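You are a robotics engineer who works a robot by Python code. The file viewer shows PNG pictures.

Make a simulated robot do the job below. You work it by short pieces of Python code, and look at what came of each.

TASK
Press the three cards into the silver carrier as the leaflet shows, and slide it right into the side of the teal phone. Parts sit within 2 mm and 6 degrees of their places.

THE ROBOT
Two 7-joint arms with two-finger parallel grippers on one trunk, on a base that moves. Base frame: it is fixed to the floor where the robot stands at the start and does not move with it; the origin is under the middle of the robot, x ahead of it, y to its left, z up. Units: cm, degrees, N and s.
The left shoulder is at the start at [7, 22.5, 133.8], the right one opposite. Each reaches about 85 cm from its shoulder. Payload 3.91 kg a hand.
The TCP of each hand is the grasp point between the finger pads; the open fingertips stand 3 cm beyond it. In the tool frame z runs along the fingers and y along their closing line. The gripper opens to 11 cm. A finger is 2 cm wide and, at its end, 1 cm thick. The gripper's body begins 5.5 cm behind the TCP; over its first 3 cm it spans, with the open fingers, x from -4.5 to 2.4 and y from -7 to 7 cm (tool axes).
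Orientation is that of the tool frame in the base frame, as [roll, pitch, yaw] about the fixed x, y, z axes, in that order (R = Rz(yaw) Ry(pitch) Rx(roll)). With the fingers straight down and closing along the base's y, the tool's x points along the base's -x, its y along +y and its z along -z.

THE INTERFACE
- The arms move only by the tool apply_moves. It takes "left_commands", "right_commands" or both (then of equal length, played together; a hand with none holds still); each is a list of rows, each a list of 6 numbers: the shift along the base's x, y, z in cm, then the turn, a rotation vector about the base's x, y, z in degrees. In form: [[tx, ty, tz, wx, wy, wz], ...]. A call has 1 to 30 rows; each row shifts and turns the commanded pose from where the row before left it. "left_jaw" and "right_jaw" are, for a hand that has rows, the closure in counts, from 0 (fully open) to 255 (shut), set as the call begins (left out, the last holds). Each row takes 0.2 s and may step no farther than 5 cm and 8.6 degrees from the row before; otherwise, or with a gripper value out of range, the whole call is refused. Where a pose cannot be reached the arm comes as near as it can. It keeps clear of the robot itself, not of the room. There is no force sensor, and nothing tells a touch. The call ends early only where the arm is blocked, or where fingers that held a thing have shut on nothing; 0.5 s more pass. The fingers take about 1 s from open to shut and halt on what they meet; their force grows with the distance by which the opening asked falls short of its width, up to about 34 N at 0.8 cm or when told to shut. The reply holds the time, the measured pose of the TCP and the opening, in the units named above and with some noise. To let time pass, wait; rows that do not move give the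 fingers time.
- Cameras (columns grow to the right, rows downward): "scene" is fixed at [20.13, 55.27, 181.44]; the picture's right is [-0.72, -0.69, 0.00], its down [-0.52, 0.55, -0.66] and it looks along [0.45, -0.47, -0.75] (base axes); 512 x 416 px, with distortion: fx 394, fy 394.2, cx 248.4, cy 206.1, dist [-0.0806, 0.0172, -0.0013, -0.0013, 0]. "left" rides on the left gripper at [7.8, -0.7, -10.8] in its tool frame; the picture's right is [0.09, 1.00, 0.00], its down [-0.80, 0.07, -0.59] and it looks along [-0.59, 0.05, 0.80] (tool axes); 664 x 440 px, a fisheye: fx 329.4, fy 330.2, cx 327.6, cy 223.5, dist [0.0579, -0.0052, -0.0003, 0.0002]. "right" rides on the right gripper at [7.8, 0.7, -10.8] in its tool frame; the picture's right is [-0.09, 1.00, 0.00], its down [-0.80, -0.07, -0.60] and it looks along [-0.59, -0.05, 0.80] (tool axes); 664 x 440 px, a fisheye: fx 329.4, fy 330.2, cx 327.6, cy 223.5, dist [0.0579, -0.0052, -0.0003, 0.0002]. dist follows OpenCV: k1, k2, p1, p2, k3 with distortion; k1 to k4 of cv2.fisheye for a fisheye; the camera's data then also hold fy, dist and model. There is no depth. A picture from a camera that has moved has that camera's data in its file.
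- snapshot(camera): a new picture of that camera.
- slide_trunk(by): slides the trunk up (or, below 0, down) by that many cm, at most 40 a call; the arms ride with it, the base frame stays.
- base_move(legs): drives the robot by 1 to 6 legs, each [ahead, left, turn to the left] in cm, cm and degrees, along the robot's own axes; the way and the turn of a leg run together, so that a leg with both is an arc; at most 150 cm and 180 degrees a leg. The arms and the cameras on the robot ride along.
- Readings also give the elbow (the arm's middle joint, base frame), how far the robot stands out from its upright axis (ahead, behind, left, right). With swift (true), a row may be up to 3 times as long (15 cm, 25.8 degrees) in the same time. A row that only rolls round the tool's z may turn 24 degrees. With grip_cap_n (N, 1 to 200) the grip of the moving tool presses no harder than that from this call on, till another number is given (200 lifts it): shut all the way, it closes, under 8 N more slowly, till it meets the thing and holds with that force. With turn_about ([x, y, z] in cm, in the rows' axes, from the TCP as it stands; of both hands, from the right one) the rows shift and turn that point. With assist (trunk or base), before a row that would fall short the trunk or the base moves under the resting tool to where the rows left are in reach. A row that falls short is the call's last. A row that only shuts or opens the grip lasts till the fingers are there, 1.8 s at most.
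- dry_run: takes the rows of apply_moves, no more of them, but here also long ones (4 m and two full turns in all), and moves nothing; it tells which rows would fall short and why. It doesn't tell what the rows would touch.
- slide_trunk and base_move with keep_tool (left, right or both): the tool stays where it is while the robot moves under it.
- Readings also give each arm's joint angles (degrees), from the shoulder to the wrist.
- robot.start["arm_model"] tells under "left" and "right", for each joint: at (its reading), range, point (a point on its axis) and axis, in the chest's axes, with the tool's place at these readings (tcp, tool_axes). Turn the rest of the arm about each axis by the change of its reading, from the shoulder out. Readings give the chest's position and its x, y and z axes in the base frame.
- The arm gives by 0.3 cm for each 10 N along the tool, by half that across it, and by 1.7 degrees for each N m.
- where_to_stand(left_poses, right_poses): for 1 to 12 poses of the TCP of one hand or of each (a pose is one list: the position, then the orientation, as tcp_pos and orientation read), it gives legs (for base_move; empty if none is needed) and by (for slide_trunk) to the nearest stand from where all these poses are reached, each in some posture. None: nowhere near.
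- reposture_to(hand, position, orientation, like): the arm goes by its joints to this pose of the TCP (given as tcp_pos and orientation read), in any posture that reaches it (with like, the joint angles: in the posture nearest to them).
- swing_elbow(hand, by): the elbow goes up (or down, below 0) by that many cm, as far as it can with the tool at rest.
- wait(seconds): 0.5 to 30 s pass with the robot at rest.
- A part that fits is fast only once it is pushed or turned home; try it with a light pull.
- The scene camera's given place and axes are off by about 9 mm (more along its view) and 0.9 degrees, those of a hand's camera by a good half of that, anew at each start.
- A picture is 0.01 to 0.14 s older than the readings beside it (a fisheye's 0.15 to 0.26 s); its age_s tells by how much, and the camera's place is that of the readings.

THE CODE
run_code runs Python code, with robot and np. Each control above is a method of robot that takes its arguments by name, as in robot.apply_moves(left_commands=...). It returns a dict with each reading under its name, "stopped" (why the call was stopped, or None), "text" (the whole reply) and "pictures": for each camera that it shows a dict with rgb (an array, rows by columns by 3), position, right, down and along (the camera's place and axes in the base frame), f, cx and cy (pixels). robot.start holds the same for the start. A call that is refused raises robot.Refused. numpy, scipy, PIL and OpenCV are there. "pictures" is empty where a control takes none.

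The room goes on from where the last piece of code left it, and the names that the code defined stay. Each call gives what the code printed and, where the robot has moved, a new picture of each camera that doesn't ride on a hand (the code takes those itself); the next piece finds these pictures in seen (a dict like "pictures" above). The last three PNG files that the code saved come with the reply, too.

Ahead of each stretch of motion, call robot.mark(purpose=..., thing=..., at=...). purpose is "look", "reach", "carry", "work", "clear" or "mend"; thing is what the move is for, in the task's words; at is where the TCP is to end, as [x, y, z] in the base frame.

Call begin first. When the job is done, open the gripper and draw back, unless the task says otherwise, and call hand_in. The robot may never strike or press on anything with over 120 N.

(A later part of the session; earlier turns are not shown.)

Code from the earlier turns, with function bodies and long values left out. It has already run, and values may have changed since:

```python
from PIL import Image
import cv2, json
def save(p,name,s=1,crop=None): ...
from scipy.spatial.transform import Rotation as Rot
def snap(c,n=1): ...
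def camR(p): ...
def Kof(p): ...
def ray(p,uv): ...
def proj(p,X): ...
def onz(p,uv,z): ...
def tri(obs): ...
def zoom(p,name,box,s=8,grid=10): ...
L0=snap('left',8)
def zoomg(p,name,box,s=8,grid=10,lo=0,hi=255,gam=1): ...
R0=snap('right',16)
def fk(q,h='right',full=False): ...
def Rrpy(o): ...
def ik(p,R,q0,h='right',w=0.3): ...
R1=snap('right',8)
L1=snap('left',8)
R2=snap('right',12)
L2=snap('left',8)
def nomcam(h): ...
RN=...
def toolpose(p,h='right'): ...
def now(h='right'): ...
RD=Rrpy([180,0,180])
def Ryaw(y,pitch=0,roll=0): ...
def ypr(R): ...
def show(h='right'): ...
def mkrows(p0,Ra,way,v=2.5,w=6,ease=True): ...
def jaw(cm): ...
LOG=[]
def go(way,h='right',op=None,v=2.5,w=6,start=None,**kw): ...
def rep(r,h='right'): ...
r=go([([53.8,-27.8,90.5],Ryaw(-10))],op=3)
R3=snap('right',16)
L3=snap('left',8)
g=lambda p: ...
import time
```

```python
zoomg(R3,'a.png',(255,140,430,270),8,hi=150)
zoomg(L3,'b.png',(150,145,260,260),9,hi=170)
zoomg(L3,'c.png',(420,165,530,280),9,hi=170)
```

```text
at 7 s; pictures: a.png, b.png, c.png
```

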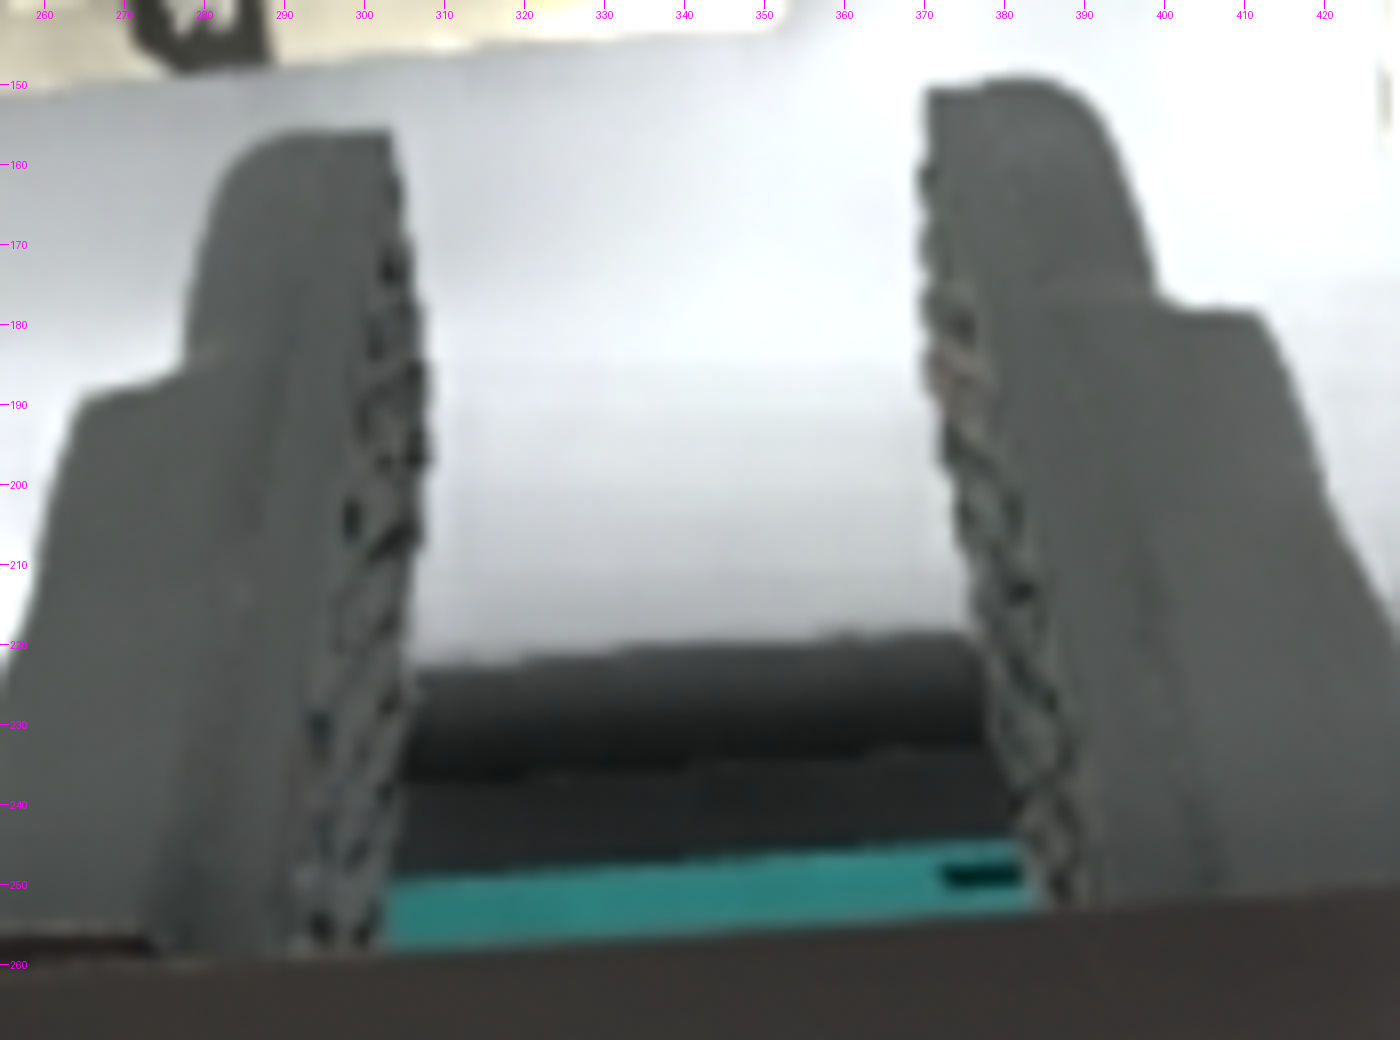

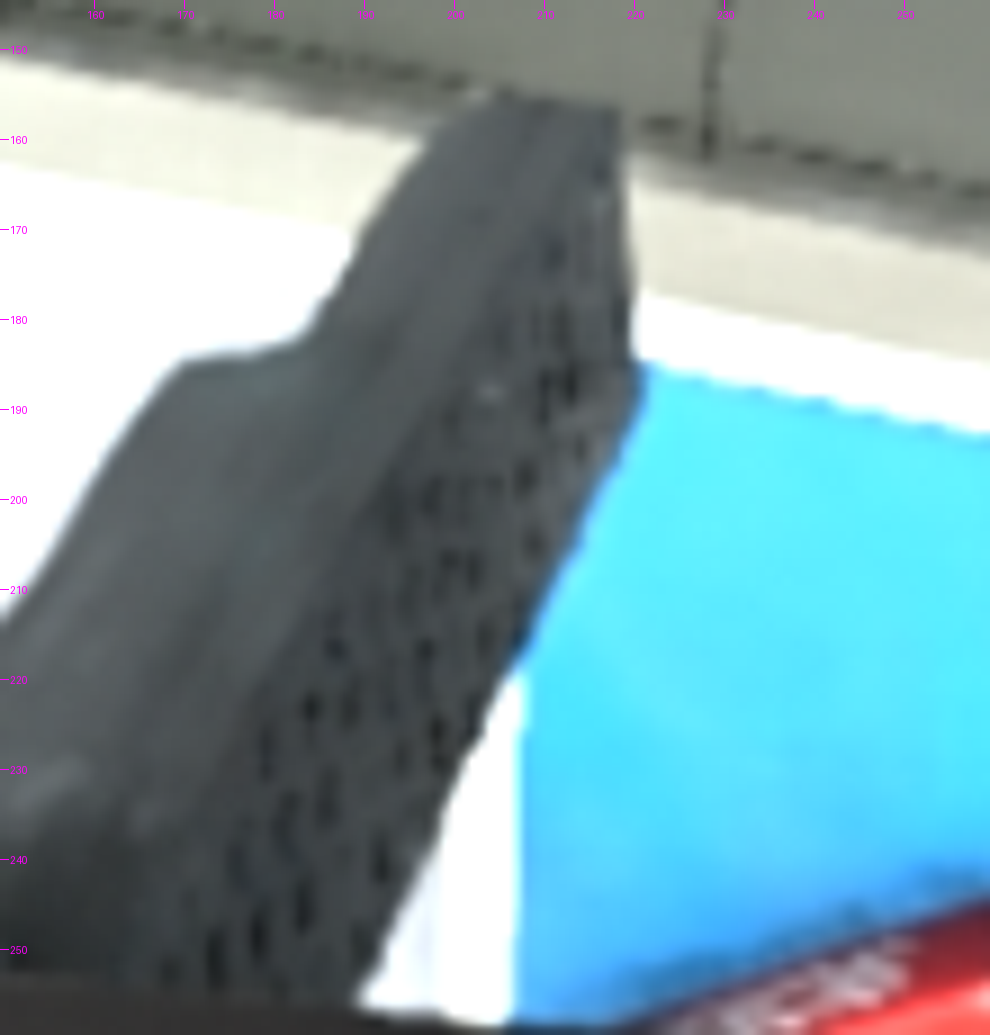

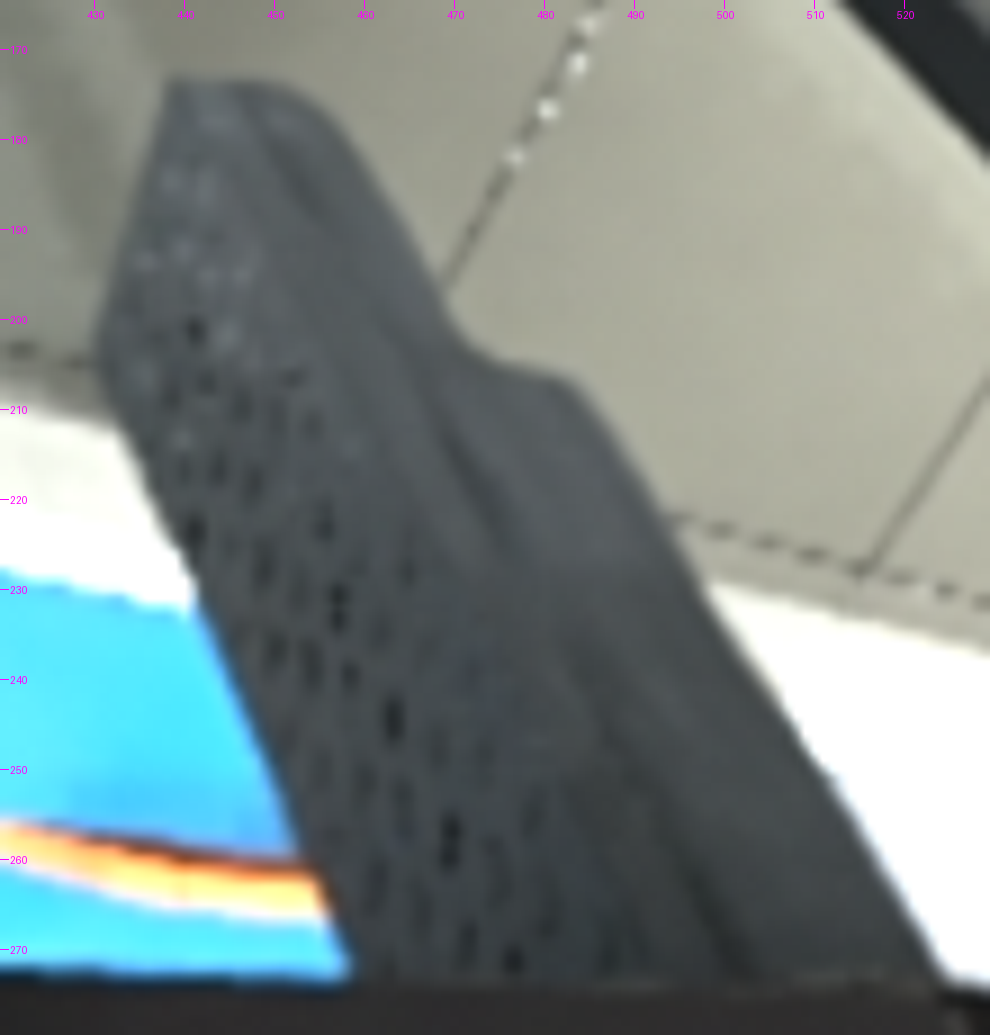

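```python
from scipy.ndimage import map_coordinates, gaussian_filter1d
from PIL import ImageDraw
V={}   # views
PAR={};PRI={}
def par(n,v,s=None,mu=None):
    PAR[n]=np.atleast_1d(np.array(v,float))
    if s is not None: PRI[n]=(np.atleast_1d(np.array(v if mu is None else mu,float)),np.ones(len(PAR[n]))*s)
    elif n in PRI: del PRI[n]
def addview(n,p,h,op,rd=None):
    t,R=toolpose(p,h); s=[.07]*3+[.09]*3
    if rd is not None:
        t=(t+np.array(rd[0]))/2; R=Rot.from_matrix([R,Rrpy(rd[1])]).mean().as_matrix(); s=[.05]*3+[.065]*3
    V[n]=dict(p=p,h=h,op=op,t=t,R=R); par('v_'+n,np.zeros(6),np.array(s))
def rv(v): return cv2.Rodrigues(np.radians(np.array(v,float)))[0]
def vtool(n,Q=None):
    Q=Q or PAR; d=Q['v_'+n]; return V[n]['t']+d[:3],rv(d[3:])@V[n]['R']
def mount(h,Q=None):
    Q=Q or PAR; m=Q['m_'+h]; return nomcam(h)+m[:3],rv(m[3:])@RN[h]
def vcam(n,Q=None):
    t,R=vtool(n,Q);a,B=mount(V[n]['h'],Q); return t+R@a,R@B
KD=[0.0579,-0.0052,-0.0003,0.0002]
def fish(c):
    r=np.hypot(c[:,0],c[:,1])+1e-12; th=np.arctan2(r,c[:,2]);t2=th*th
    d=th*(1+t2*(KD[0]+t2*(KD[1]+t2*(KD[2]+t2*KD[3]))))/r
    return np.c_[329.4*c[:,0]*d+327.6,330.2*c[:,1]*d+223.5]
def pw(n,X,Q=None):
    t,R=vcam(n,Q); return fish((np.reshape(X,(-1,3))-t)@R)
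def t2w(n,X,Q=None):
    t,R=vtool(n,Q); return t+np.reshape(X,(-1,3))@R.T
def w2t(n,X,Q=None):
    t,R=vtool(n,Q); return (np.reshape(X,(-1,3))-t)@R
def cp(n):
    p=dict(V[n]['p']);t,R=vcam(n);p['position']=t;p['right'],p['down'],p['along']=R.T;return p
def loc(f,X):  # f = x,y,z,yaw
    c,s=np.cos(np.radians(f[3])),np.sin(np.radians(f[3])); return np.reshape(X,(-1,3))@np.array([[c,s,0],[-s,c,0],[0,0,1]])+f[:3]
def unloc(f,X):
    c,s=np.cos(np.radians(f[3])),np.sin(np.radians(f[3])); return (np.reshape(X,(-1,3))-f[:3])@np.array([[c,s,0],[-s,c,0],[0,0,1]]).T
SG={'nr':(-1,-1),'nl':(-1,1),'fl':(1,1),'fr':(1,-1)}
addview('R0',R0,'right',11.02,([29.51,-41.85,116.85],[179.9,-0.1,-180.0]));addview('R1',R1,'right',11.02,([41.99,-33.79,116.73],[180.0,-0.2,-179.8]))
addview('R2',R2,'right',11.02,([41.73,-33.69,98.8],[180.0,-0.1,-179.8]));addview('R3',R3,'right',2.99,([53.93,-27.36,90.4],[179.9,0.2,170.1]))
addview('L0',L0,'left',11.02,([30.44,-4.84,115.15],[179.9,-0.1,180.0]));addview('L1',L1,'left',11.02,([42.74,3.3,115.27],[180.0,-0.2,-179.8]))
addview('L2',L2,'left',11.02,([42.62,3.25,97.23],[179.9,-0.1,-179.8]));addview('L3',L3,'left',11.02,([42.67,3.34,97.22],[179.9,-0.1,-179.8]))
for h in ('right','left'): par('m_'+h,np.zeros(6),np.array([.4]*3+[.45]*3))
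par('fing',[0.97,0.03],np.array([.1,.1]))
par('A',[51.3,-31.2,82,-10]);par('Asz',[1.8,5.5])
par('B',[54,-19,82,-10]);par('Bsz',[2.5,2.4])
par('nest',[0.3,2.4,1.1,1.5]) # x0,x1,halfwidth,top
par('posts',[0,3.7,.3,.35,.65,.9]) # x, spacing, halfwidth y, half x sim, half x mem, height
def cA(k): return lambda Q,n: loc(Q['A'],[SG[k][0]*Q['Asz'][0],SG[k][1]*Q['Asz'][1],0])
def cB(k): return lambda Q,n: loc(Q['B'],[SG[k][0]*Q['Bsz'][0],SG[k][1]*Q['Bsz'][1],0])
def cN(k): return lambda Q,n: loc(Q['B'],[Q['nest'][0 if SG[k][0]<0 else 1],SG[k][1]*Q['nest'][2],Q['nest'][3]])
def cP(i,k,top=1): return lambda Q,n: loc(Q['A'],[Q['posts'][0]+SG[k][0]*Q['posts'][3 if i else 4],i*Q['posts'][1]+SG[k][1]*Q['posts'][2],Q['posts'][5]*top])
def cF(sx,sy,z=3): return lambda Q,n: t2w(n,[sx*Q['fing'][0],sy*(V[n]['op']/2+Q['fing'][1]),z],Q)
PT=[]
def pts(fn,s=0.6,**kw):
    for n,uv in kw.items(): PT.append((n,fn,np.array(uv,float),s))
pts(cA('nr'),R0=(372,187.3),R1=(312.7,117.6),R2=(306.2,178.3),R3=(175,111.3),L0=(129.7,181.7))
pts(cA('nl'),R0=(436.8,192.5),R1=(388.8,124.5),R2=(417.5,186.7),R3=(349.3,88),L2=(60.5,182.3))
pts(cA('fl'),R0=(431,210.5),R1=(385,146.6),R2=(409.5,215.8),R3=(352.2,142.5),L2=(66,208.3))
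pts(cA('fr'),R0=(368.7,205.6),R1=(311.3,140),R2=(304.5,208),R3=(189.3,159.5),L2=(2.8,192),L0=(131,198.7))
pts(cB('nr'),R3=(432.3,75.4),R1=(421.3,125.3),L2=(94.3,187.2),L0=(217,196.7))
pts(cB('nl'),R3=(508.3,76.6),R1=(453,129),L2=(134.5,195.3),L0=(247,202.3))
pts(cB('fl'),R3=(496.3,156),L0=(244,229))
pts(cB('fr'),R3=(428.5,159),R1=(414.3,158.7),R0=(455,220),R2=(450,230.5),L0=(215.3,224))
pts(cN('nr'),R3=(462.5,126),L2=(98.7,219.5));pts(cN('fr'),R3=(459,161.5),R1=(427.5,161.5),L2=(102.3,235.3),L0=(220.5,229.3))
pts(cN('fl'),R3=(492,160.3),L2=(119.5,239.3),L0=(234,232));pts(cN('nl'),L2=(117.3,222.5))
pts(cP(-1,'nr'),R3=(199,132.7),R2=(322.7,197.5));pts(cP(-1,'nl'),R3=(207.5,131.6),R2=(328.7,197.8));pts(cP(-1,'fl'),R3=(209.5,142))
pts(cP(-1,'nl',0),R3=(212.7,125.7),R2=(328.7,192));pts(cP(-1,'nr',0),R2=(322.7,191.8))
pts(cP(0,'nr'),R3=(251.5,120.4),R2=(359.3,197.4));pts(cP(0,'nl'),R3=(261.7,119),R2=(365,197.6));pts(cP(0,'fl'),R3=(265,139.5));pts(cP(0,'fr'),R3=(255.3,141))
pts(cP(1,'nr'),R3=(312.5,118.6),R2=(393.5,202.5));pts(cP(1,'nl'),R3=(322.3,118),R2=(399.3,202.8));pts(cP(1,'fr'),R3=(312.7,129.8));pts(cP(1,'fl'),R3=(323,129));pts(cP(1,'nl',0),R3=(322.2,112.6))
pts(cF(1,-1),.3,R0=(222.7,163.8),R3=(303.4,155.4),L3=(218.3,156));pts(cF(1,1),.3,R0=(452.3,146.2),R3=(370.2,150.3),L3=(438.2,173))
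pts(cF(-1,-1),.7,R0=(232,196.3),L3=(221.2,188.5));pts(cF(-1,1),.7,R0=(448,180.3),L3=(430,206))
ED=[]  # (view, fn, idx, uv, normal, sigma, tag)
EXTRA=[lambda Q:(Q['A'][2:3]-Q['B'][2:3])/.01]
def solve(names=None,views=None,usept=True,verbose=True,tags=None):
    names=names or list(PAR)
    pt=[o for o in PT if usept and (views is None or o[0] in views)]; ed=[o for o in ED if (views is None or o[0] in views) and (tags is None or o[6] in tags)]
    sl={};i=0
    for n in names: sl[n]=slice(i,i+len(PAR[n]));i+=len(PAR[n])
    x=np.concatenate([PAR[n] for n in names])
    vs=sorted({o[0] for o in pt+ed})
    byv={v:([o for o in pt if o[0]==v],[o for o in ed if o[0]==v]) for v in vs}
    class T(dict):
        used=None
        def __getitem__(s,k): s.used.add(k); return dict.__getitem__(s,k)
    blocks=[]
    for o in pt: blocks.append((lambda Q,o=o:(pw(o[0],o[1](Q,o[0]),Q)[0]-o[2])/o[3],True))
    for o in ed: blocks.append((lambda Q,o=o:((pw(o[0],o[1](Q,o[0])[o[2]],Q)-o[3])*o[4]).sum(1)/o[5],True))
    for n in names:
        if n in PRI: blocks.append((lambda Q,n=n:(Q[n]-PRI[n][0])/PRI[n][1],False))
    for e in EXTRA: blocks.append((e,False))
    for it in range(12):
        Q=dict(PAR);Q.update({n:x[sl[n]].copy() for n in names})
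        H=np.eye(len(x))*1e-3;gr=np.zeros(len(x));rs=[]
        for f,rob in blocks:
            tq=T(Q);tq.used=set();r=f(tq);us=[n for n in tq.used if n in sl]
            if rob: rs.append(r)
            if not us: continue
            cols=[];J=[]
            for n in us:
                for j in range(len(Q[n])):
                    Q[n][j]+=1e-4;J.append((f(Q)-r)/1e-4);Q[n][j]-=1e-4;cols.append(sl[n].start+j)
            J=np.array(J).T;w=1/(1+(r/1.5)**2) if rob else np.ones(len(r))
            H[np.ix_(cols,cols)]+=J.T@(J*w[:,None]);gr[cols]+=J.T@(w*r)
        dx=np.linalg.solve(H,-gr);x=x+dx
        if np.abs(dx).max()<2e-3: break
    sd=np.sqrt(np.diag(np.linalg.inv(H)))
    for n in names:
        PAR[n]=x[sl[n]].copy()
        if verbose is True or (verbose and n in verbose): print(n,PAR[n].round(3),'+-',sd[sl[n]].round(3))
    rs=np.concatenate(rs);print('iters',it+1,'n',len(rs),'med|r|',np.median(abs(rs)).round(2),'rms',np.sqrt(np.mean(rs**2)).round(2))
np.set_printoptions(suppress=True,linewidth=200)
solve(verbose=False);solve()
```

```text
iters 8 n 154 med|r| 0.31 rms 0.6
v_R0 [-0.022 -0.028 -0.024 -0.039  0.041 -0.011] +- [0.046 0.045 0.048 0.06  0.059 0.062]
v_R1 [ 0.017  0.026  0.014  0.034 -0.022 -0.002] +- [0.043 0.042 0.048 0.058 0.059 0.062]
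v_R2 [ 0.048  0.038  0.029  0.021 -0.033 -0.003] +- [0.039 0.037 0.044 0.062 0.061 0.062]
v_R3 [-0.051 -0.056 -0.024 -0.033  0.015  0.035] +- [0.043 0.039 0.045 0.063 0.064 0.06 ]
v_L0 [ 0.009  0.011  0.     0.015 -0.008  0.003] +- [0.048 0.046 0.049 0.061 0.062 0.062]
v_L1 [0. 0. 0. 0. 0. 0.] +- [0.05  0.05  0.05  0.065 0.065 0.065]
v_L2 [-0.001  0.009  0.006 -0.005  0.    -0.006] +- [0.043 0.046 0.045 0.06  0.063 0.06 ]
v_L3 [ 0.  0.  0.  0. -0. -0.] +- [0.05  0.05  0.05  0.065 0.065 0.065]
m_right [-0.339 -0.509 -0.374  0.197 -0.441  0.062] +- [0.043 0.034 0.053 0.111 0.124 0.089]
m_left [ 0.302 -0.092 -0.779 -0.186 -0.318  0.008] +- [0.047 0.04  0.051 0.115 0.143 0.09 ]
fing [0.949 0.075] +- [0.012 0.015]
A [ 52.29  -31.873  81.996  -9.707] +- [0.065 0.05  0.095 0.149]
Asz [1.773 5.558] +- [0.016 0.021]
B [ 54.978 -19.055  81.999  -9.365] +- [0.07  0.049 0.095 0.271]
Bsz [2.804 2.516] +- [0.02  0.019]
nest [-0.291  2.032  1.135  2.069] +- [0.044 0.04  0.02  0.054]
posts [-0.037  3.532  0.298  0.345  0.662  1.036] +- [0.027 0.018 0.01  0.014 0.019 0.05 ]
iters 1 n 154 med|r| 0.31 rms 0.6
at 7 s; pictures: none, as the robot has not moved
```

```python
def rect(n,f,xr,yr,z=0,name=None,res=0.01,lo=0,hi=255,tick=0.5):
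    # top view: up = +x local, left = +y local
    xs=np.arange(xr[1],xr[0],-res);ys=np.arange(yr[1],yr[0],-res)
    X,Y=np.meshgrid(xs,ys,indexing='ij');uv=pw(n,loc(f,np.c_[X.ravel(),Y.ravel(),np.full(X.size,z)])).reshape(X.shape+(2,)).astype(np.float32)
    im=cv2.remap(V[n]['p']['f32'],uv[...,0],uv[...,1],cv2.INTER_CUBIC)
    im=Image.fromarray((np.clip((im-lo)/(hi-lo),0,1)*255).astype(np.uint8));d=ImageDraw.Draw(im)
    for x in np.arange(np.ceil(xr[0]/tick)*tick,xr[1],tick):
        for y in np.arange(np.ceil(yr[0]/tick)*tick,yr[1],tick):
            u,v=(yr[1]-y)/res,(xr[1]-x)/res;d.ellipse([u-1,v-1,u+1,v+1],fill=(0,0,255))
        d.text((2,(xr[1]-x)/res-5),'%.1f'%x,fill=(255,0,255))
    for y in np.arange(np.ceil(yr[0]/tick)*tick,yr[1],tick): d.text(((yr[1]-y)/res-8,2),'%.1f'%y,fill=(255,0,255))
    if name: im.save(name)
    return im
def stack(ims,name,hor=False):
    W=sum(i.width for i in ims) if hor else max(i.width for i in ims);H=max(i.height for i in ims) if hor else sum(i.height for i in ims)
    o=Image.new('RGB',(W,H));k=0
    for i in ims: o.paste(i,(k,0) if hor else (0,k));k+=i.width if hor else i.height
    o.save(name)
stack([rect(n,PAR['A'],(-2.2,2.8),(-6,6)) for n in ('R3','R2','L2')],'a.png')
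stack([rect(n,PAR['B'],(-3,3),(-1.7,1.7),z=2.05,res=0.007) for n in ('R3','R1','L2')],'b.png',True)
rect('R1',np.array([0,0,81.8,0]),(42,85),(-50,-3),res=0.04,tick=5,name='c.png')
```

```text
at 7 s; pictures: a.png, b.png, c.png
```

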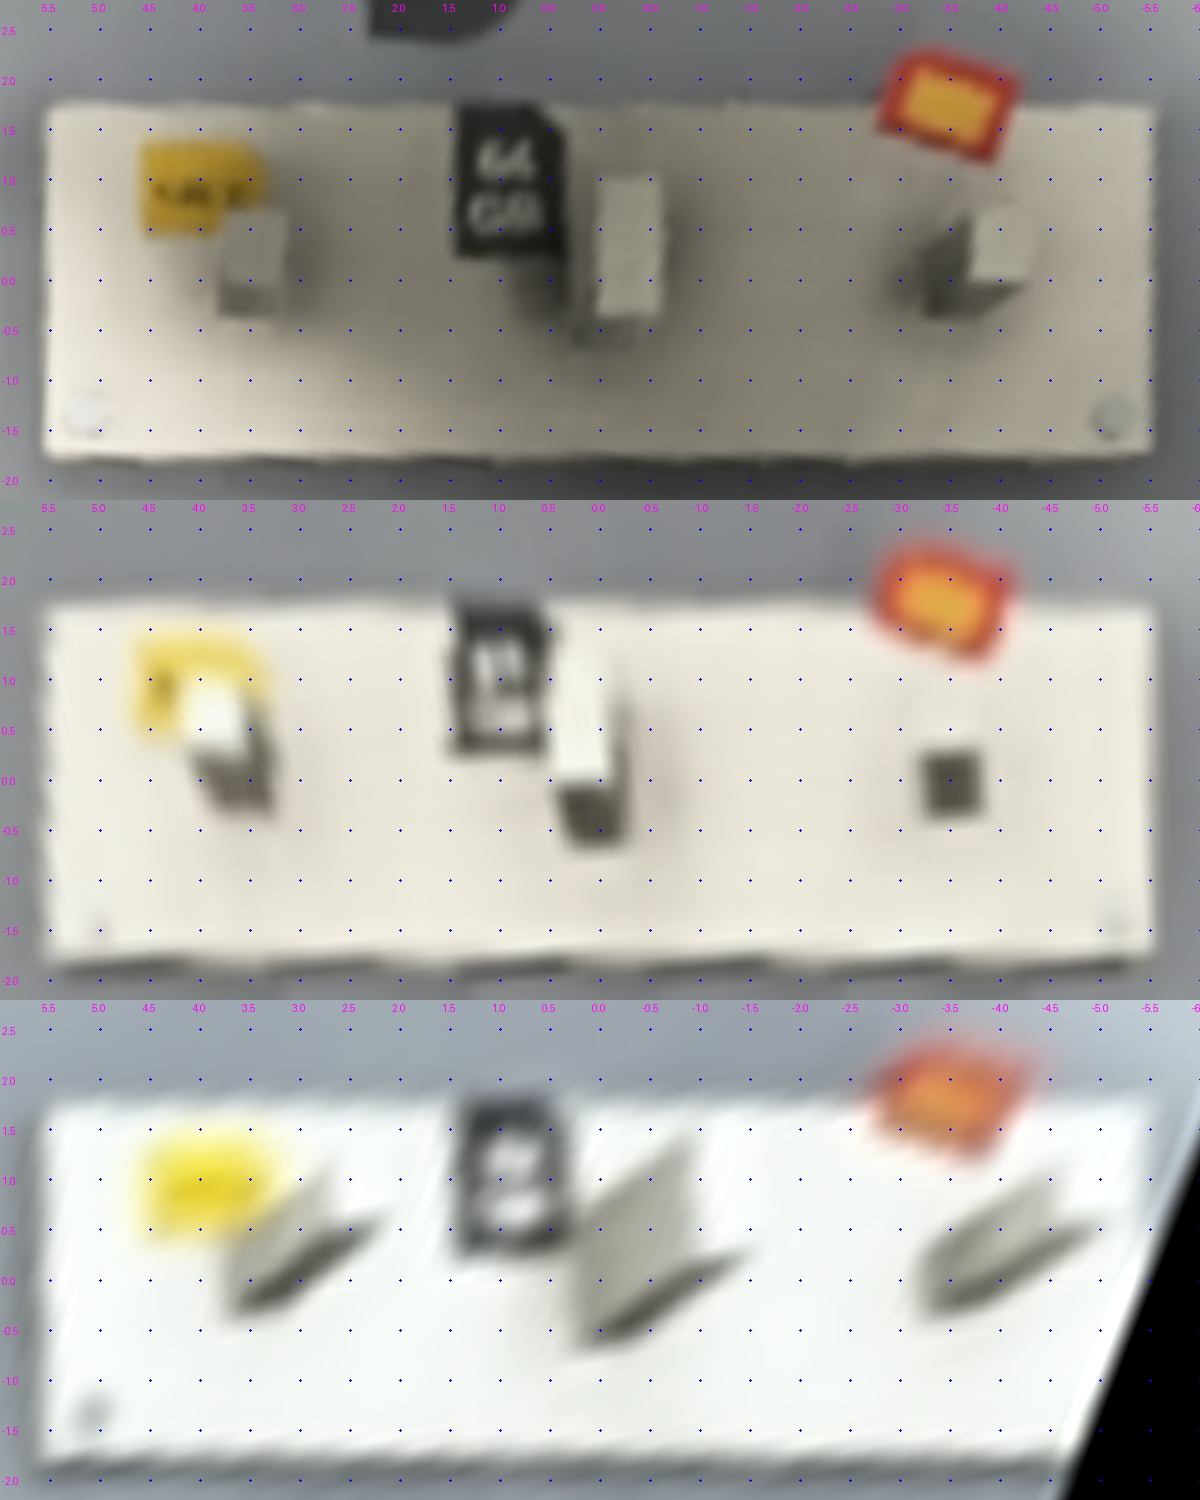

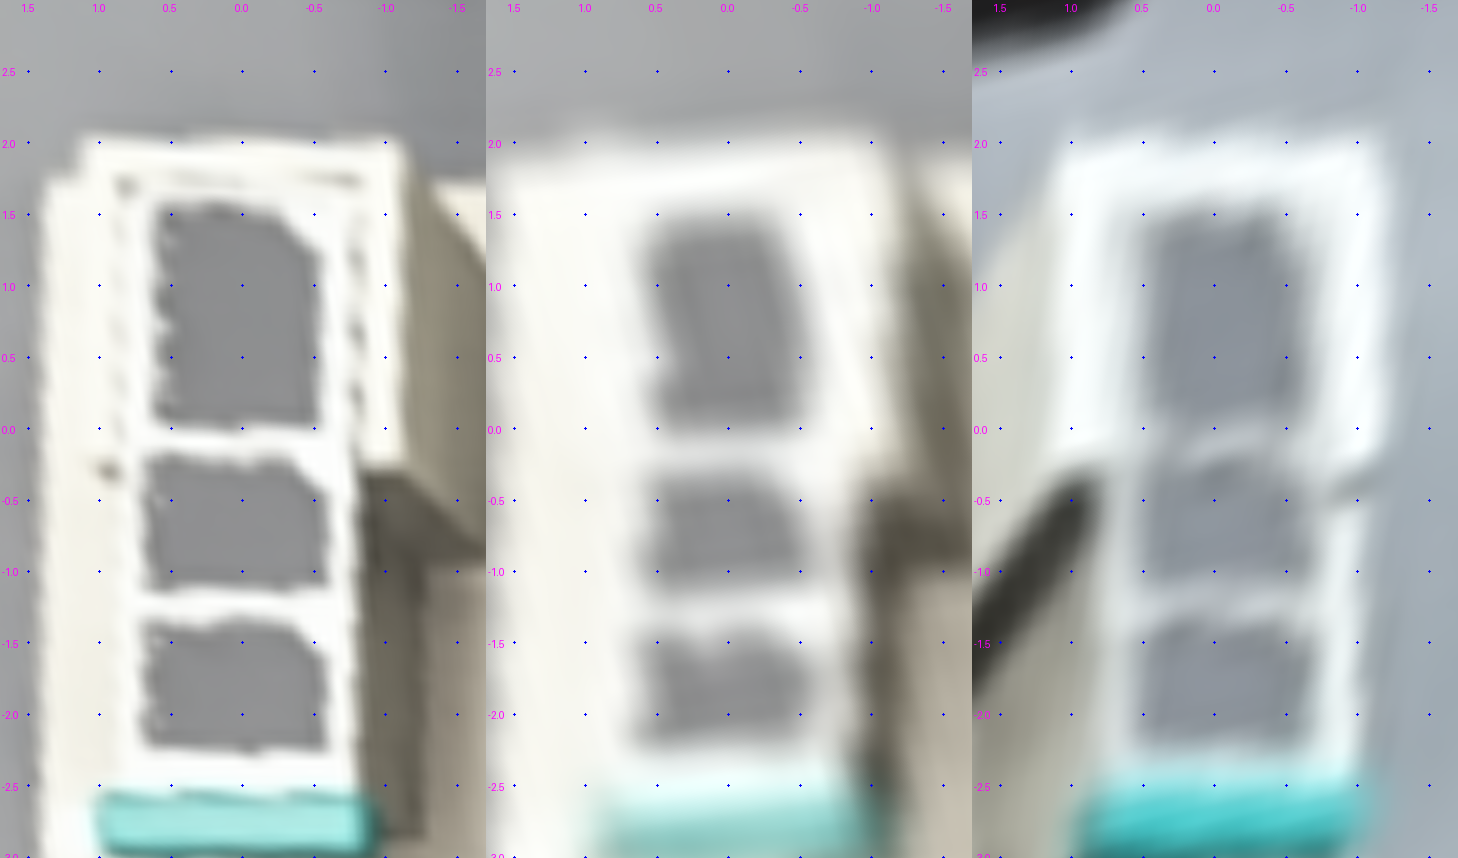

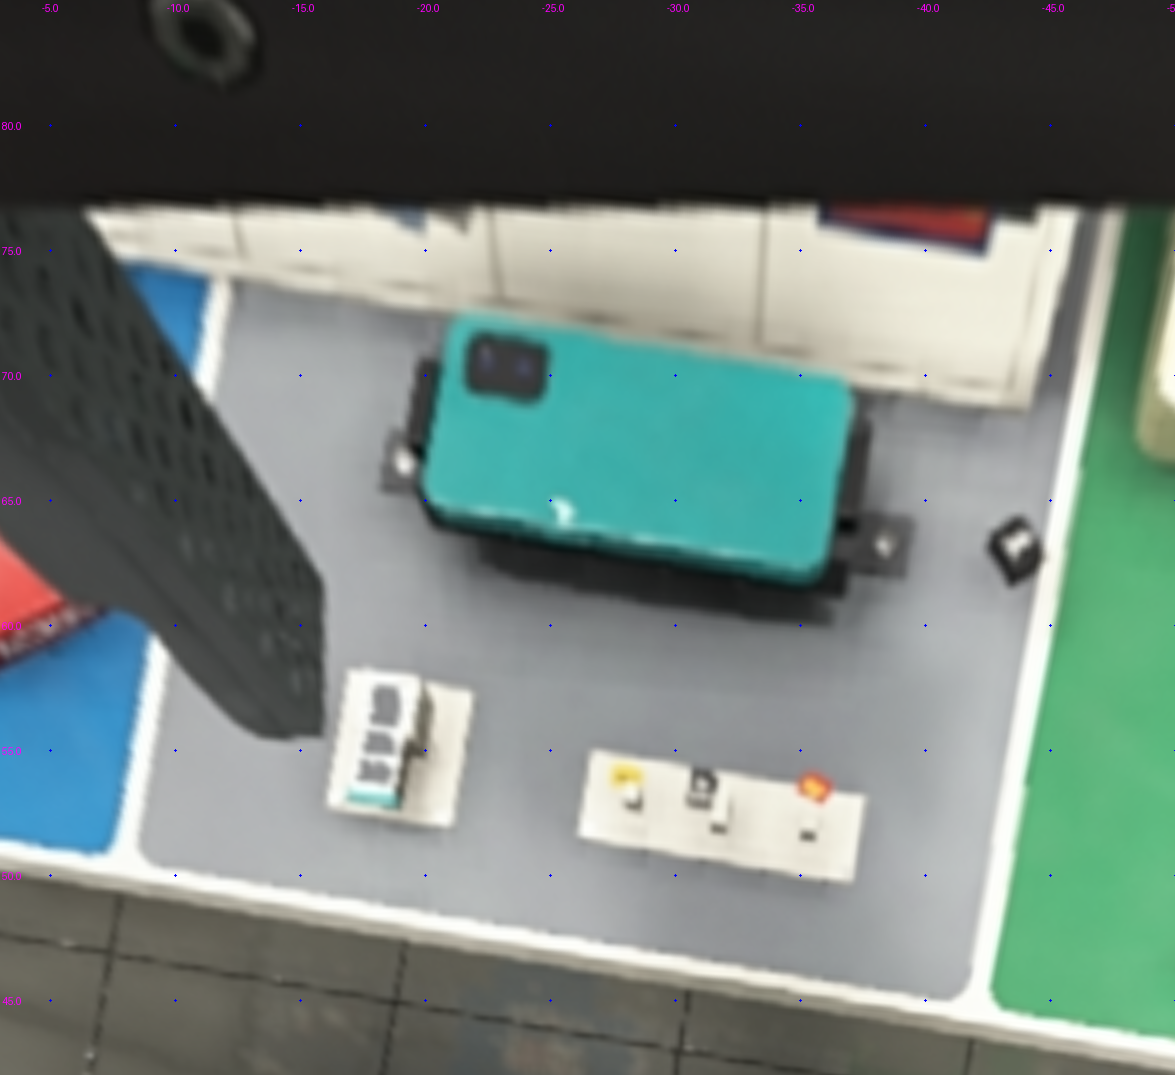

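```python
from scipy.spatial import ConvexHull
par('mat',[-5.0,-10.5,22.7,-0.2,0.]) # in A frame: near x, right y, left y, z, dyaw
print(unloc(PAR['A'],onz(cp('R3'),[[400,20.5],[200,42],[110,130],[140,205],[585,100],[565,190]],81.8)))
def hullmask(m,uv,dil):
    h=cv2.convexHull(np.round(uv*16).astype(np.int32));cv2.fillConvexPoly(m,h,1,shift=4)
    if dil: cv2.polylines(m,[h],True,1,int(2*dil+1),shift=4)
def boxpts(x,y,z): return np.array([[a,b,c] for a in x for b in y for c in z],float)
def gmask(n,dil=3):
    m=np.zeros((440,664),np.uint8);o=V[n]['op']/2+.05
    for s in(-1,1):
        hullmask(m,pw(n,t2w(n,boxpts((-1,1),(s*o,s*(o+1.1)),(3,0)))),dil)
        hullmask(m,pw(n,t2w(n,boxpts((-1.05,1.05),(s*o,s*(o+1.7)),(1,-5.5)))),dil)
    poly={'right':[[120,256],[300,253],[562,233],[600,290],[645,380],[645,439],[60,439],[60,400],[95,310]],'left':[[120,240],[300,260],[535,268],[556,325],[592,400],[592,439],[60,439],[60,390],[88,290]]}[V[n]['h']]
    cv2.fillPoly(m,[np.array(poly,np.int32)],1)
    for pl in V[n].get('masks',[]): cv2.fillPoly(m,[np.array(pl,np.int32)],1)
    return m
def omask(n,which,dil=2):
    m=np.zeros((440,664),np.uint8)
    for w in which: 
        X=OCC[w](n)
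        if X is not None: hullmask(m,pw(n,X),dil)
    return m
OCC={'nest':lambda n:loc(PAR['B'],np.r_[boxpts((-.3,2.05),(-1.15,1.15),(0,2.1)),boxpts((-3,0),(-1,1),(1.8,2.3)),boxpts((-2.4,0),(-.7,.7),(0,2))]),
     'red':lambda n:loc(PAR['A'],boxpts((1.1,2.35),(-4.3,-2.7),(0,.1))),'black':lambda n:loc(PAR['A'],boxpts((.2,1.8),(.3,1.5),(0,.1))),
     'yel':lambda n:loc(PAR['A'],boxpts((.4,1.35),(3.3,4.6),(0,.1)))}
for i in(-1,0,1): OCC['p%d'%i]=lambda n,i=i:np.vstack([cP(i,k,t)(PAR,n) for k in SG for t in(0,1)])
def seg(a,b,N,trim=0.0):
    a=np.ravel(a);b=np.ravel(b);L=np.linalg.norm(b-a);s=np.linspace(trim/L,1-trim/L,N)[:,None];return a+(b-a)*s
def measure(n,fn,tag,rad=2.5,sign=0,chan=(.3,.5,.2),mask=None,sig=.5,thr=6,step=1.5,lin=True):
    # sign: +1 => value rises toward the left of travel direction in the picture's (t_y,-t_x) sense
    X=fn(PAR,n);uv=pw(n,X);tg=np.gradient(uv,axis=0);ds=np.linalg.norm(tg,axis=1);tg/=ds[:,None];nm=np.c_[tg[:,1],-tg[:,0]]
    key=('ch',)+tuple(chan)
    if key not in V[n]: V[n][key]=V[n]['p']['f32']@np.array(chan,np.float32)
    I=V[n][key];s=np.arange(-rad-2,rad+2.01,.25)
    ok=(uv[:,0]>5)&(uv[:,0]<658)&(uv[:,1]>5)&(uv[:,1]<434)
    cs=np.floor(np.cumsum(ds)/step);ok&=np.r_[True,np.diff(cs)>0]
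    if mask is not None:
        iu=np.clip(np.round(uv).astype(int),0,[663,439]);ok&=mask[iu[:,1],iu[:,0]]==0
    idx=np.where(ok)[0]
    if len(idx)==0: return 0
    Pp=(uv[idx,None,:]+nm[idx,None,:]*s[None,:,None]).astype(np.float32)
    pr=cv2.remap(I,Pp[...,0],Pp[...,1],cv2.INTER_CUBIC);G=gaussian_filter1d(pr,2.0,axis=1,order=1)*4
    G=G*sign if sign else abs(G)
    oi=[];ou=[]
    for k,i in enumerate(idx):
        j=8+np.argmax(G[k,8:-8]);g3=G[k,j-1:j+2]
        if g3[1]<thr or g3[1]<g3[0] or g3[1]<g3[2]: continue
        d=s[j]+.25*.5*(g3[0]-g3[2])/(g3[0]-2*g3[1]+g3[2]-1e-9);oi.append(i);ou.append(uv[i]+nm[i]*d)
    if oi: ED.append((n,fn,np.array(oi),np.array(ou),nm[oi],sig,tag))
    return len(oi)
ORD=['nr','nl','fl','fr']  # clockwise seen from above -> normal points outward in the picture
def clear(n,tags):
    ED[:]=[o for o in ED if not(o[0]==n and o[6] in tags)]
def matf(Q): return Q['A']+[0,0,Q['mat'][3],Q['mat'][4]]
def landmarks(n,rad=2.5):
    clear(n,('A','B','mat','post','nest'));g=gmask(n)
    mA=g|omask(n,['red','black','yel','p-1','p0','p1','nest']);mB=g|omask(n,['nest'])
    for i in range(4):
        a,b=ORD[i],ORD[(i+1)%4]
        measure(n,lambda Q,n,a=a,b=b,i=i:seg(cA(a)(Q,n),cA(b)(Q,n),120 if i%2==0 else 40,.2),'A',rad,-1,mask=mA,sig=.5 if i else .9)
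        measure(n,lambda Q,n,a=a,b=b:seg(cB(a)(Q,n),cB(b)(Q,n),60,.2),'B',rad,-1,mask=mB,sig=.5 if i else .9)
    measure(n,lambda Q,n:seg(cN('fl')(Q,n),cN('fr')(Q,n),25,.2),'nest',rad,-1,mask=g,thr=15)
    M=lambda Q,x,y:loc(matf(Q),[x,y,0])
    measure(n,lambda Q,n:seg(M(Q,Q['mat'][0],Q['mat'][1]),M(Q,Q['mat'][0],Q['mat'][2]),150,1.8),'mat',rad,1,mask=g,step=3)
    measure(n,lambda Q,n:seg(M(Q,-3,Q['mat'][2]),M(Q,16,Q['mat'][2]),90),'mat',rad,1,mask=mB,step=3)
    measure(n,lambda Q,n:seg(M(Q,10,Q['mat'][1]),M(Q,-3,Q['mat'][1]),70),'mat',rad,1,mask=g,step=3)
def overlay(n,name,box=(0,0,664,300),s=2,extra=None,lo=0,hi=255):
    im=zoomg(V[n]['p'],name,box,s,grid=20 if s<6 else 10,lo=lo,hi=hi);d=ImageDraw.Draw(im)
    f=lambda uv:(uv-box[:2]+.5)*s
    for o in ED:
        if o[0]!=n: continue
        d.line([tuple(x) for x in f(pw(n,o[1](PAR,n)))],fill=(0,255,0))
        for u,v in f(o[3]): d.ellipse([u-1,v-1,u+1,v+1],fill=(255,0,0))
    for X in extra or []: d.line([tuple(x) for x in f(pw(n,X))],fill=(0,128,255))
    im.save(name);return im
```

```text
[[ -5.54988143   8.70325262  -0.19646349]
 [ -5.66253278  -2.83792022  -0.19646349]
 [ -1.37994443 -11.16010249  -0.19646349]
 [  5.05608699 -11.27104965  -0.19646349]
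 [ -0.96242122  22.40081251  -0.19646349]
 [  6.58393909  22.84946914  -0.19646349]]
at 7 s; pictures: none, as the robot has not moved
```

```python
par('mat',[-5.6,-11.2,22.5,-0.2,0.])
for rad in (4,2.5,2):
    for n in V: landmarks(n,rad)
    solve(verbose=(rad==2))
overlay('R3','a.png');overlay('L2','b.png',(0,120,330,320),4);overlay('R1','c.png',(250,70,530,250),5)
```

```text
iters 5 n 2107 med|r| 0.27 rms 0.46
iters 4 n 2116 med|r| 0.28 rms 0.44
v_R0 [ 0.021 -0.014 -0.024 -0.043  0.01   0.022] +- [0.041 0.04  0.044 0.055 0.054 0.056]
v_R1 [ 0.034  0.034  0.031  0.033 -0.045 -0.02 ] +- [0.037 0.038 0.037 0.051 0.055 0.046]
v_R2 [ 0.066  0.037  0.029  0.028 -0.002  0.007] +- [0.03  0.031 0.032 0.052 0.059 0.045]
v_R3 [-0.131 -0.085 -0.062 -0.045  0.044  0.033] +- [0.033 0.03  0.035 0.048 0.056 0.041]
v_L0 [-0.022  0.044  0.05  -0.036 -0.014  0.006] +- [0.041 0.039 0.042 0.05  0.056 0.049]
v_L1 [ 0.059  0.054 -0.005  0.063 -0.046  0.063] +- [0.04  0.035 0.043 0.049 0.057 0.048]
v_L2 [-0.016 -0.027  0.01  -0.035  0.021 -0.03 ] +- [0.035 0.036 0.04  0.052 0.061 0.049]
v_L3 [-0.01  -0.043 -0.03   0.023  0.035 -0.053] +- [0.035 0.037 0.04  0.053 0.061 0.05 ]
m_right [-0.391 -0.496 -0.384  0.271 -0.261  0.015] +- [0.033 0.02  0.051 0.06  0.069 0.07 ]
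m_left [ 0.273 -0.068 -0.798 -0.133 -0.202  0.068] +- [0.038 0.025 0.049 0.064 0.096 0.065]
fing [0.947 0.073] +- [0.013 0.015]
A [ 52.167 -31.871  82.058  -9.662] +- [0.047 0.032 0.07  0.086]
Asz [1.745 5.508] +- [0.004 0.008]
B [ 54.842 -19.105  82.061  -9.615] +- [0.049 0.028 0.07  0.141]
Bsz [2.751 2.504] +- [0.007 0.005]
nest [-0.304  1.968  1.153  2.11 ] +- [0.037 0.023 0.023 0.035]
posts [-0.036  3.514  0.294  0.34   0.655  1.052] +- [0.017 0.013 0.01  0.013 0.018 0.039]
mat [ -5.657 -10.854  22.884  -0.297  -0.01 ] +- [0.009 0.017 0.026 0.015 0.052]
iters 2 n 2117 med|r| 0.28 rms 0.43
at 7 s; pictures: a.png, b.png, c.png
```

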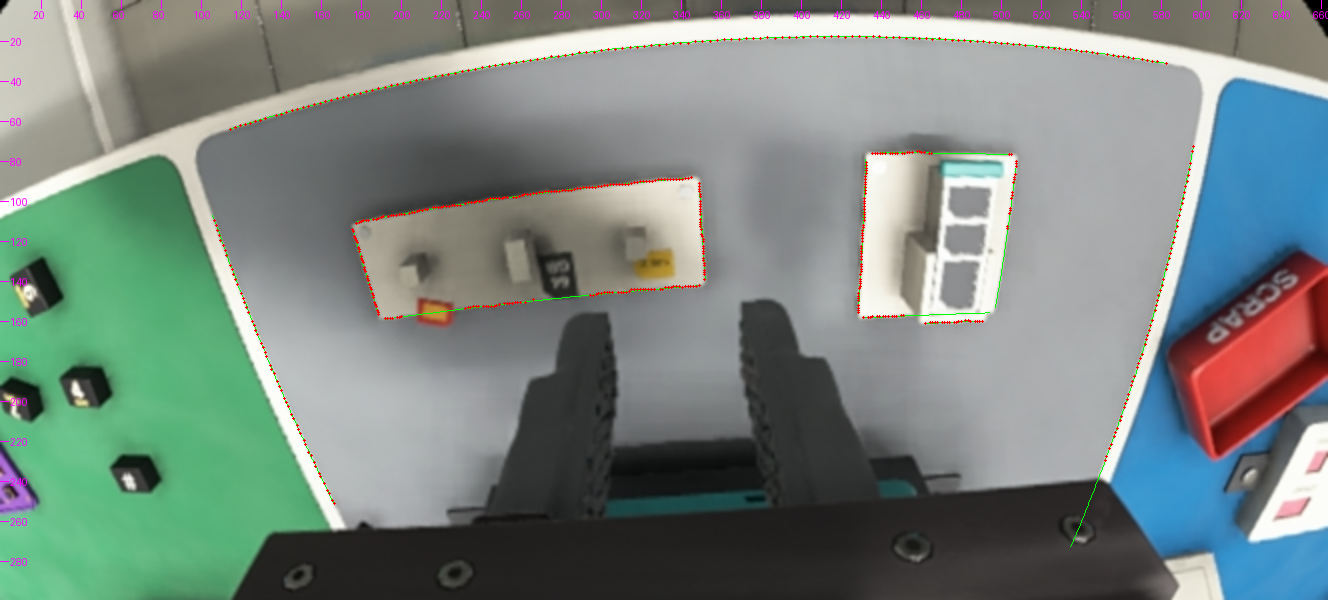

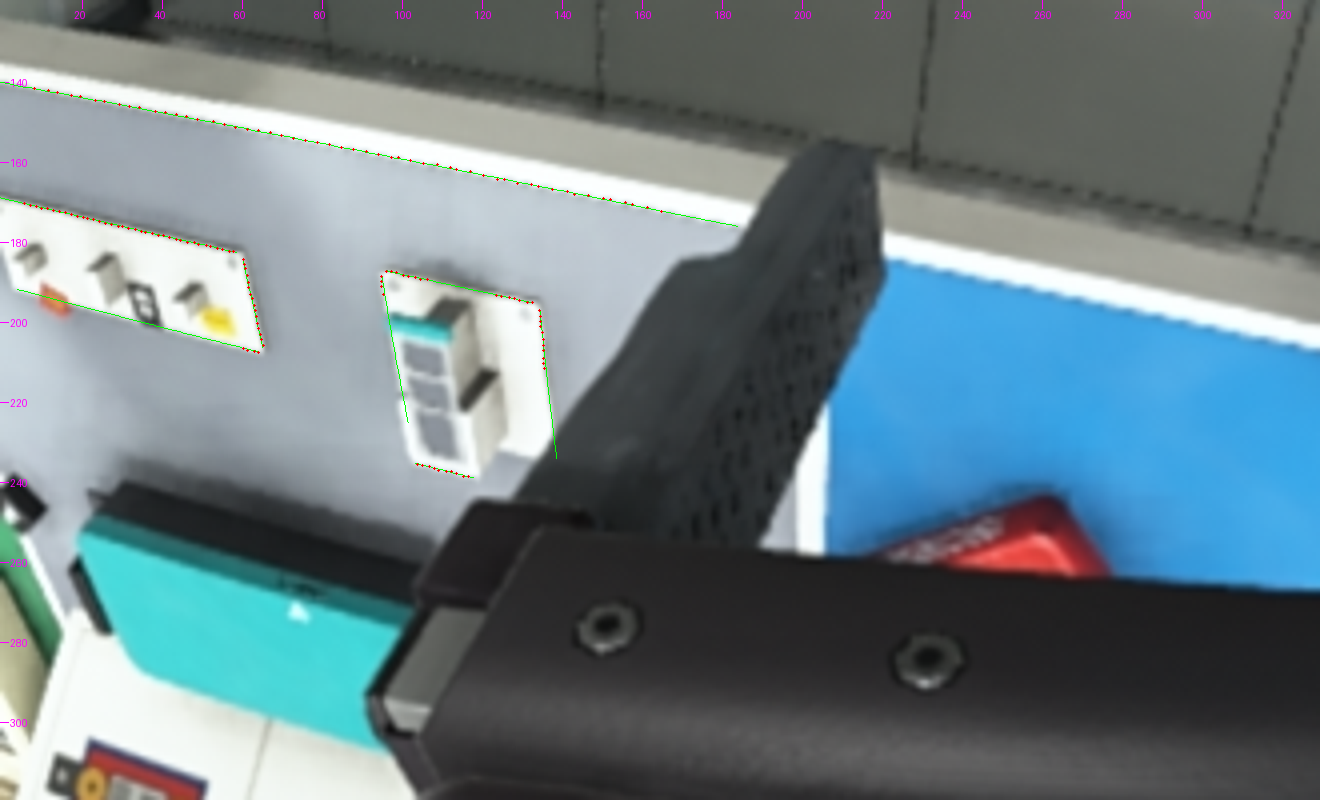

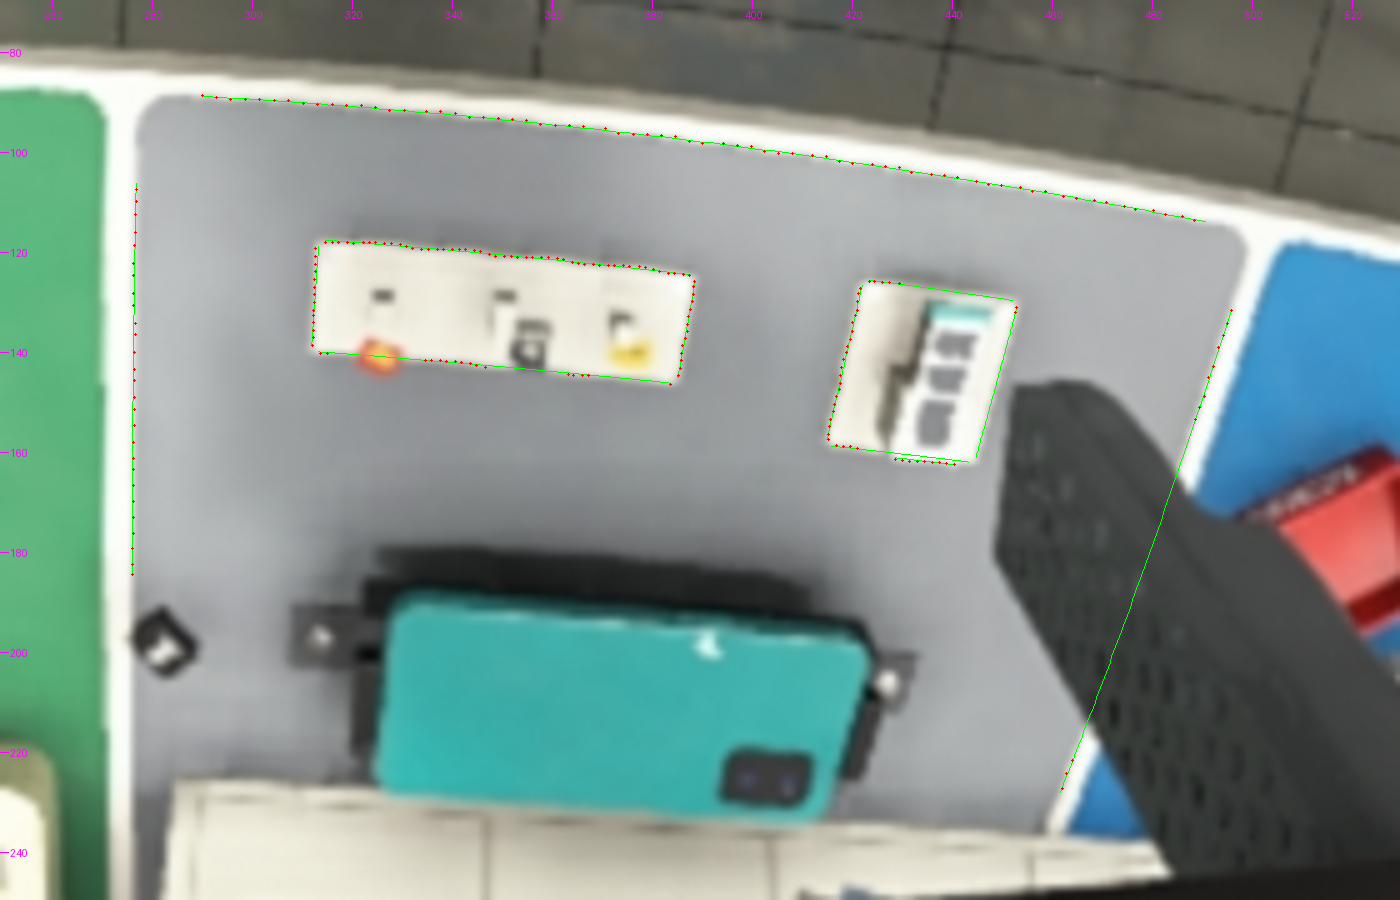

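```python
par('Asz',[1.75,5.5],.005);par('Bsz',[2.75,2.5],.005)
def cardpoly(hx,hy,c,flip=1): 
    Pp=np.array([[-hx,-hy,0],[-hx,hy,0],[hx,hy,0],[hx,-hy+c,0],[hx-c,-hy,0]])
    return Pp if flip==1 else (Pp*[1,-1,1])[[1,0,4,3,2]]
def inA(x,y,z,yaw): return np.r_[loc(PAR['A'],[x,y,z])[0],PAR['A'][3]+yaw]
def sub(f,g): return np.r_[loc(f,g[:3])[0],f[3]+g[3]]
par('C',[-.65,0,2.15,0]);par('pk',[-1.13,1.44,.47,.65,.78,.58])
par('sim',[.44,.615],.01);par('mem',[.75,.55],.01)
par('yel',[.88,3.95,.1,1],np.array([1,1,.02,10]));par('black',[.96,.9,.1,0],np.array([1,1,.02,10]));par('red',[1.7,-3.45,.1,-18],np.array([1,1,.05,10]))
def Cf(Q=None): Q=Q or PAR; return sub(Q['B'],Q['C'])
def pocket(i):
    def f(Q,n):
        k=Q['pk']; Pp=cardpoly(k[4],k[5],.3)+[k[1],0,0] if i==2 else cardpoly(k[2],k[3],.25)+[k[0]*(i==0),0,0]
        return loc(Cf(Q),Pp)
    return f
def card(nm,flip=1): 
    return lambda Q,n: loc(sub(Q['A'],Q[nm]),cardpoly(*Q['mem'],.3) if nm.startswith('black') else cardpoly(*Q['sim'],.22,flip))
def polyedges(n,fn,tag,sign,rad=2,edges=(0,1,2,4),N=24,trim=.08,**kw):
    return [measure(n,lambda Q,n,i=i:(lambda X:seg(X[i],X[(i+1)%len(X)],N,trim))(fn(Q,n)),tag,rad,sign,**kw) for i in edges]
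CH={'yel':(.5,.3,-1.),'red':(.6,-.8,-.4),'black':(-.3,-.5,-.2)}
def cards(n,which=('yel','black','red'),rad=2):
    clear(n,which);m=gmask(n,2)|omask(n,['p-1','p0','p1'],1)
    for w in which: polyedges(n,card(w,-1 if w=='red' else 1),w,-1,rad,chan={'yel':(0,0,-1),'red':(0,-1,0),'black':CH['black']}[w],mask=m,edges=(0,1,3,4) if w=='red' else (0,1,2,4))
def pockets(n,which=(0,1,2),rad=2,m=None):
    clear(n,['pk']);g=gmask(n,2)
    if m is not None: g=g|m
    for i in which: polyedges(n,pocket(i),'pk',1,rad,mask=g)
for it in range(2):
    for n in ('R3','R2','L2'): cards(n)
    for n in ('R3','R1','L2','L3','L0'): pockets(n)
    solve(verbose=['m_right','A','B','C','pk','sim','mem','yel','black','red','nest'] if it else False)
stack([overlay('R3','a.png',(190,105,350,170),8),overlay('R3','a.png',(420,70,520,170),8)],'a.png')
```

```text
iters 5 n 2653 med|r| 0.3 rms 0.5
m_right [-0.39  -0.498 -0.39   0.258 -0.256  0.021] +- [0.033 0.019 0.05  0.057 0.068 0.068]
A [ 52.157 -31.862  82.085  -9.672] +- [0.043 0.028 0.062 0.084]
B [ 54.831 -19.105  82.089  -9.609] +- [0.045 0.028 0.062 0.138]
nest [-0.298  1.974  1.149  2.096] +- [0.036 0.021 0.022 0.033]
C [-0.691 -0.016  2.109 -0.154] +- [0.011 0.007 0.013 0.225]
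pk [-1.125  1.438  0.439  0.626  0.762  0.575] +- [0.009 0.01  0.004 0.005 0.007 0.006]
sim [0.458 0.616] +- [0.005 0.006]
mem [0.757 0.551] +- [0.006 0.006]
yel [0.879 3.941 0.093 1.028] +- [0.013 0.01  0.017 1.434]
black [ 0.953  0.907  0.089 -0.033] +- [0.011 0.009 0.016 0.904]
red [  1.71   -3.418   0.113 -18.43 ] +- [0.016 0.014 0.026 1.18 ]
iters 3 n 2640 med|r| 0.3 rms 0.49
at 7 s; pictures: a.png
```

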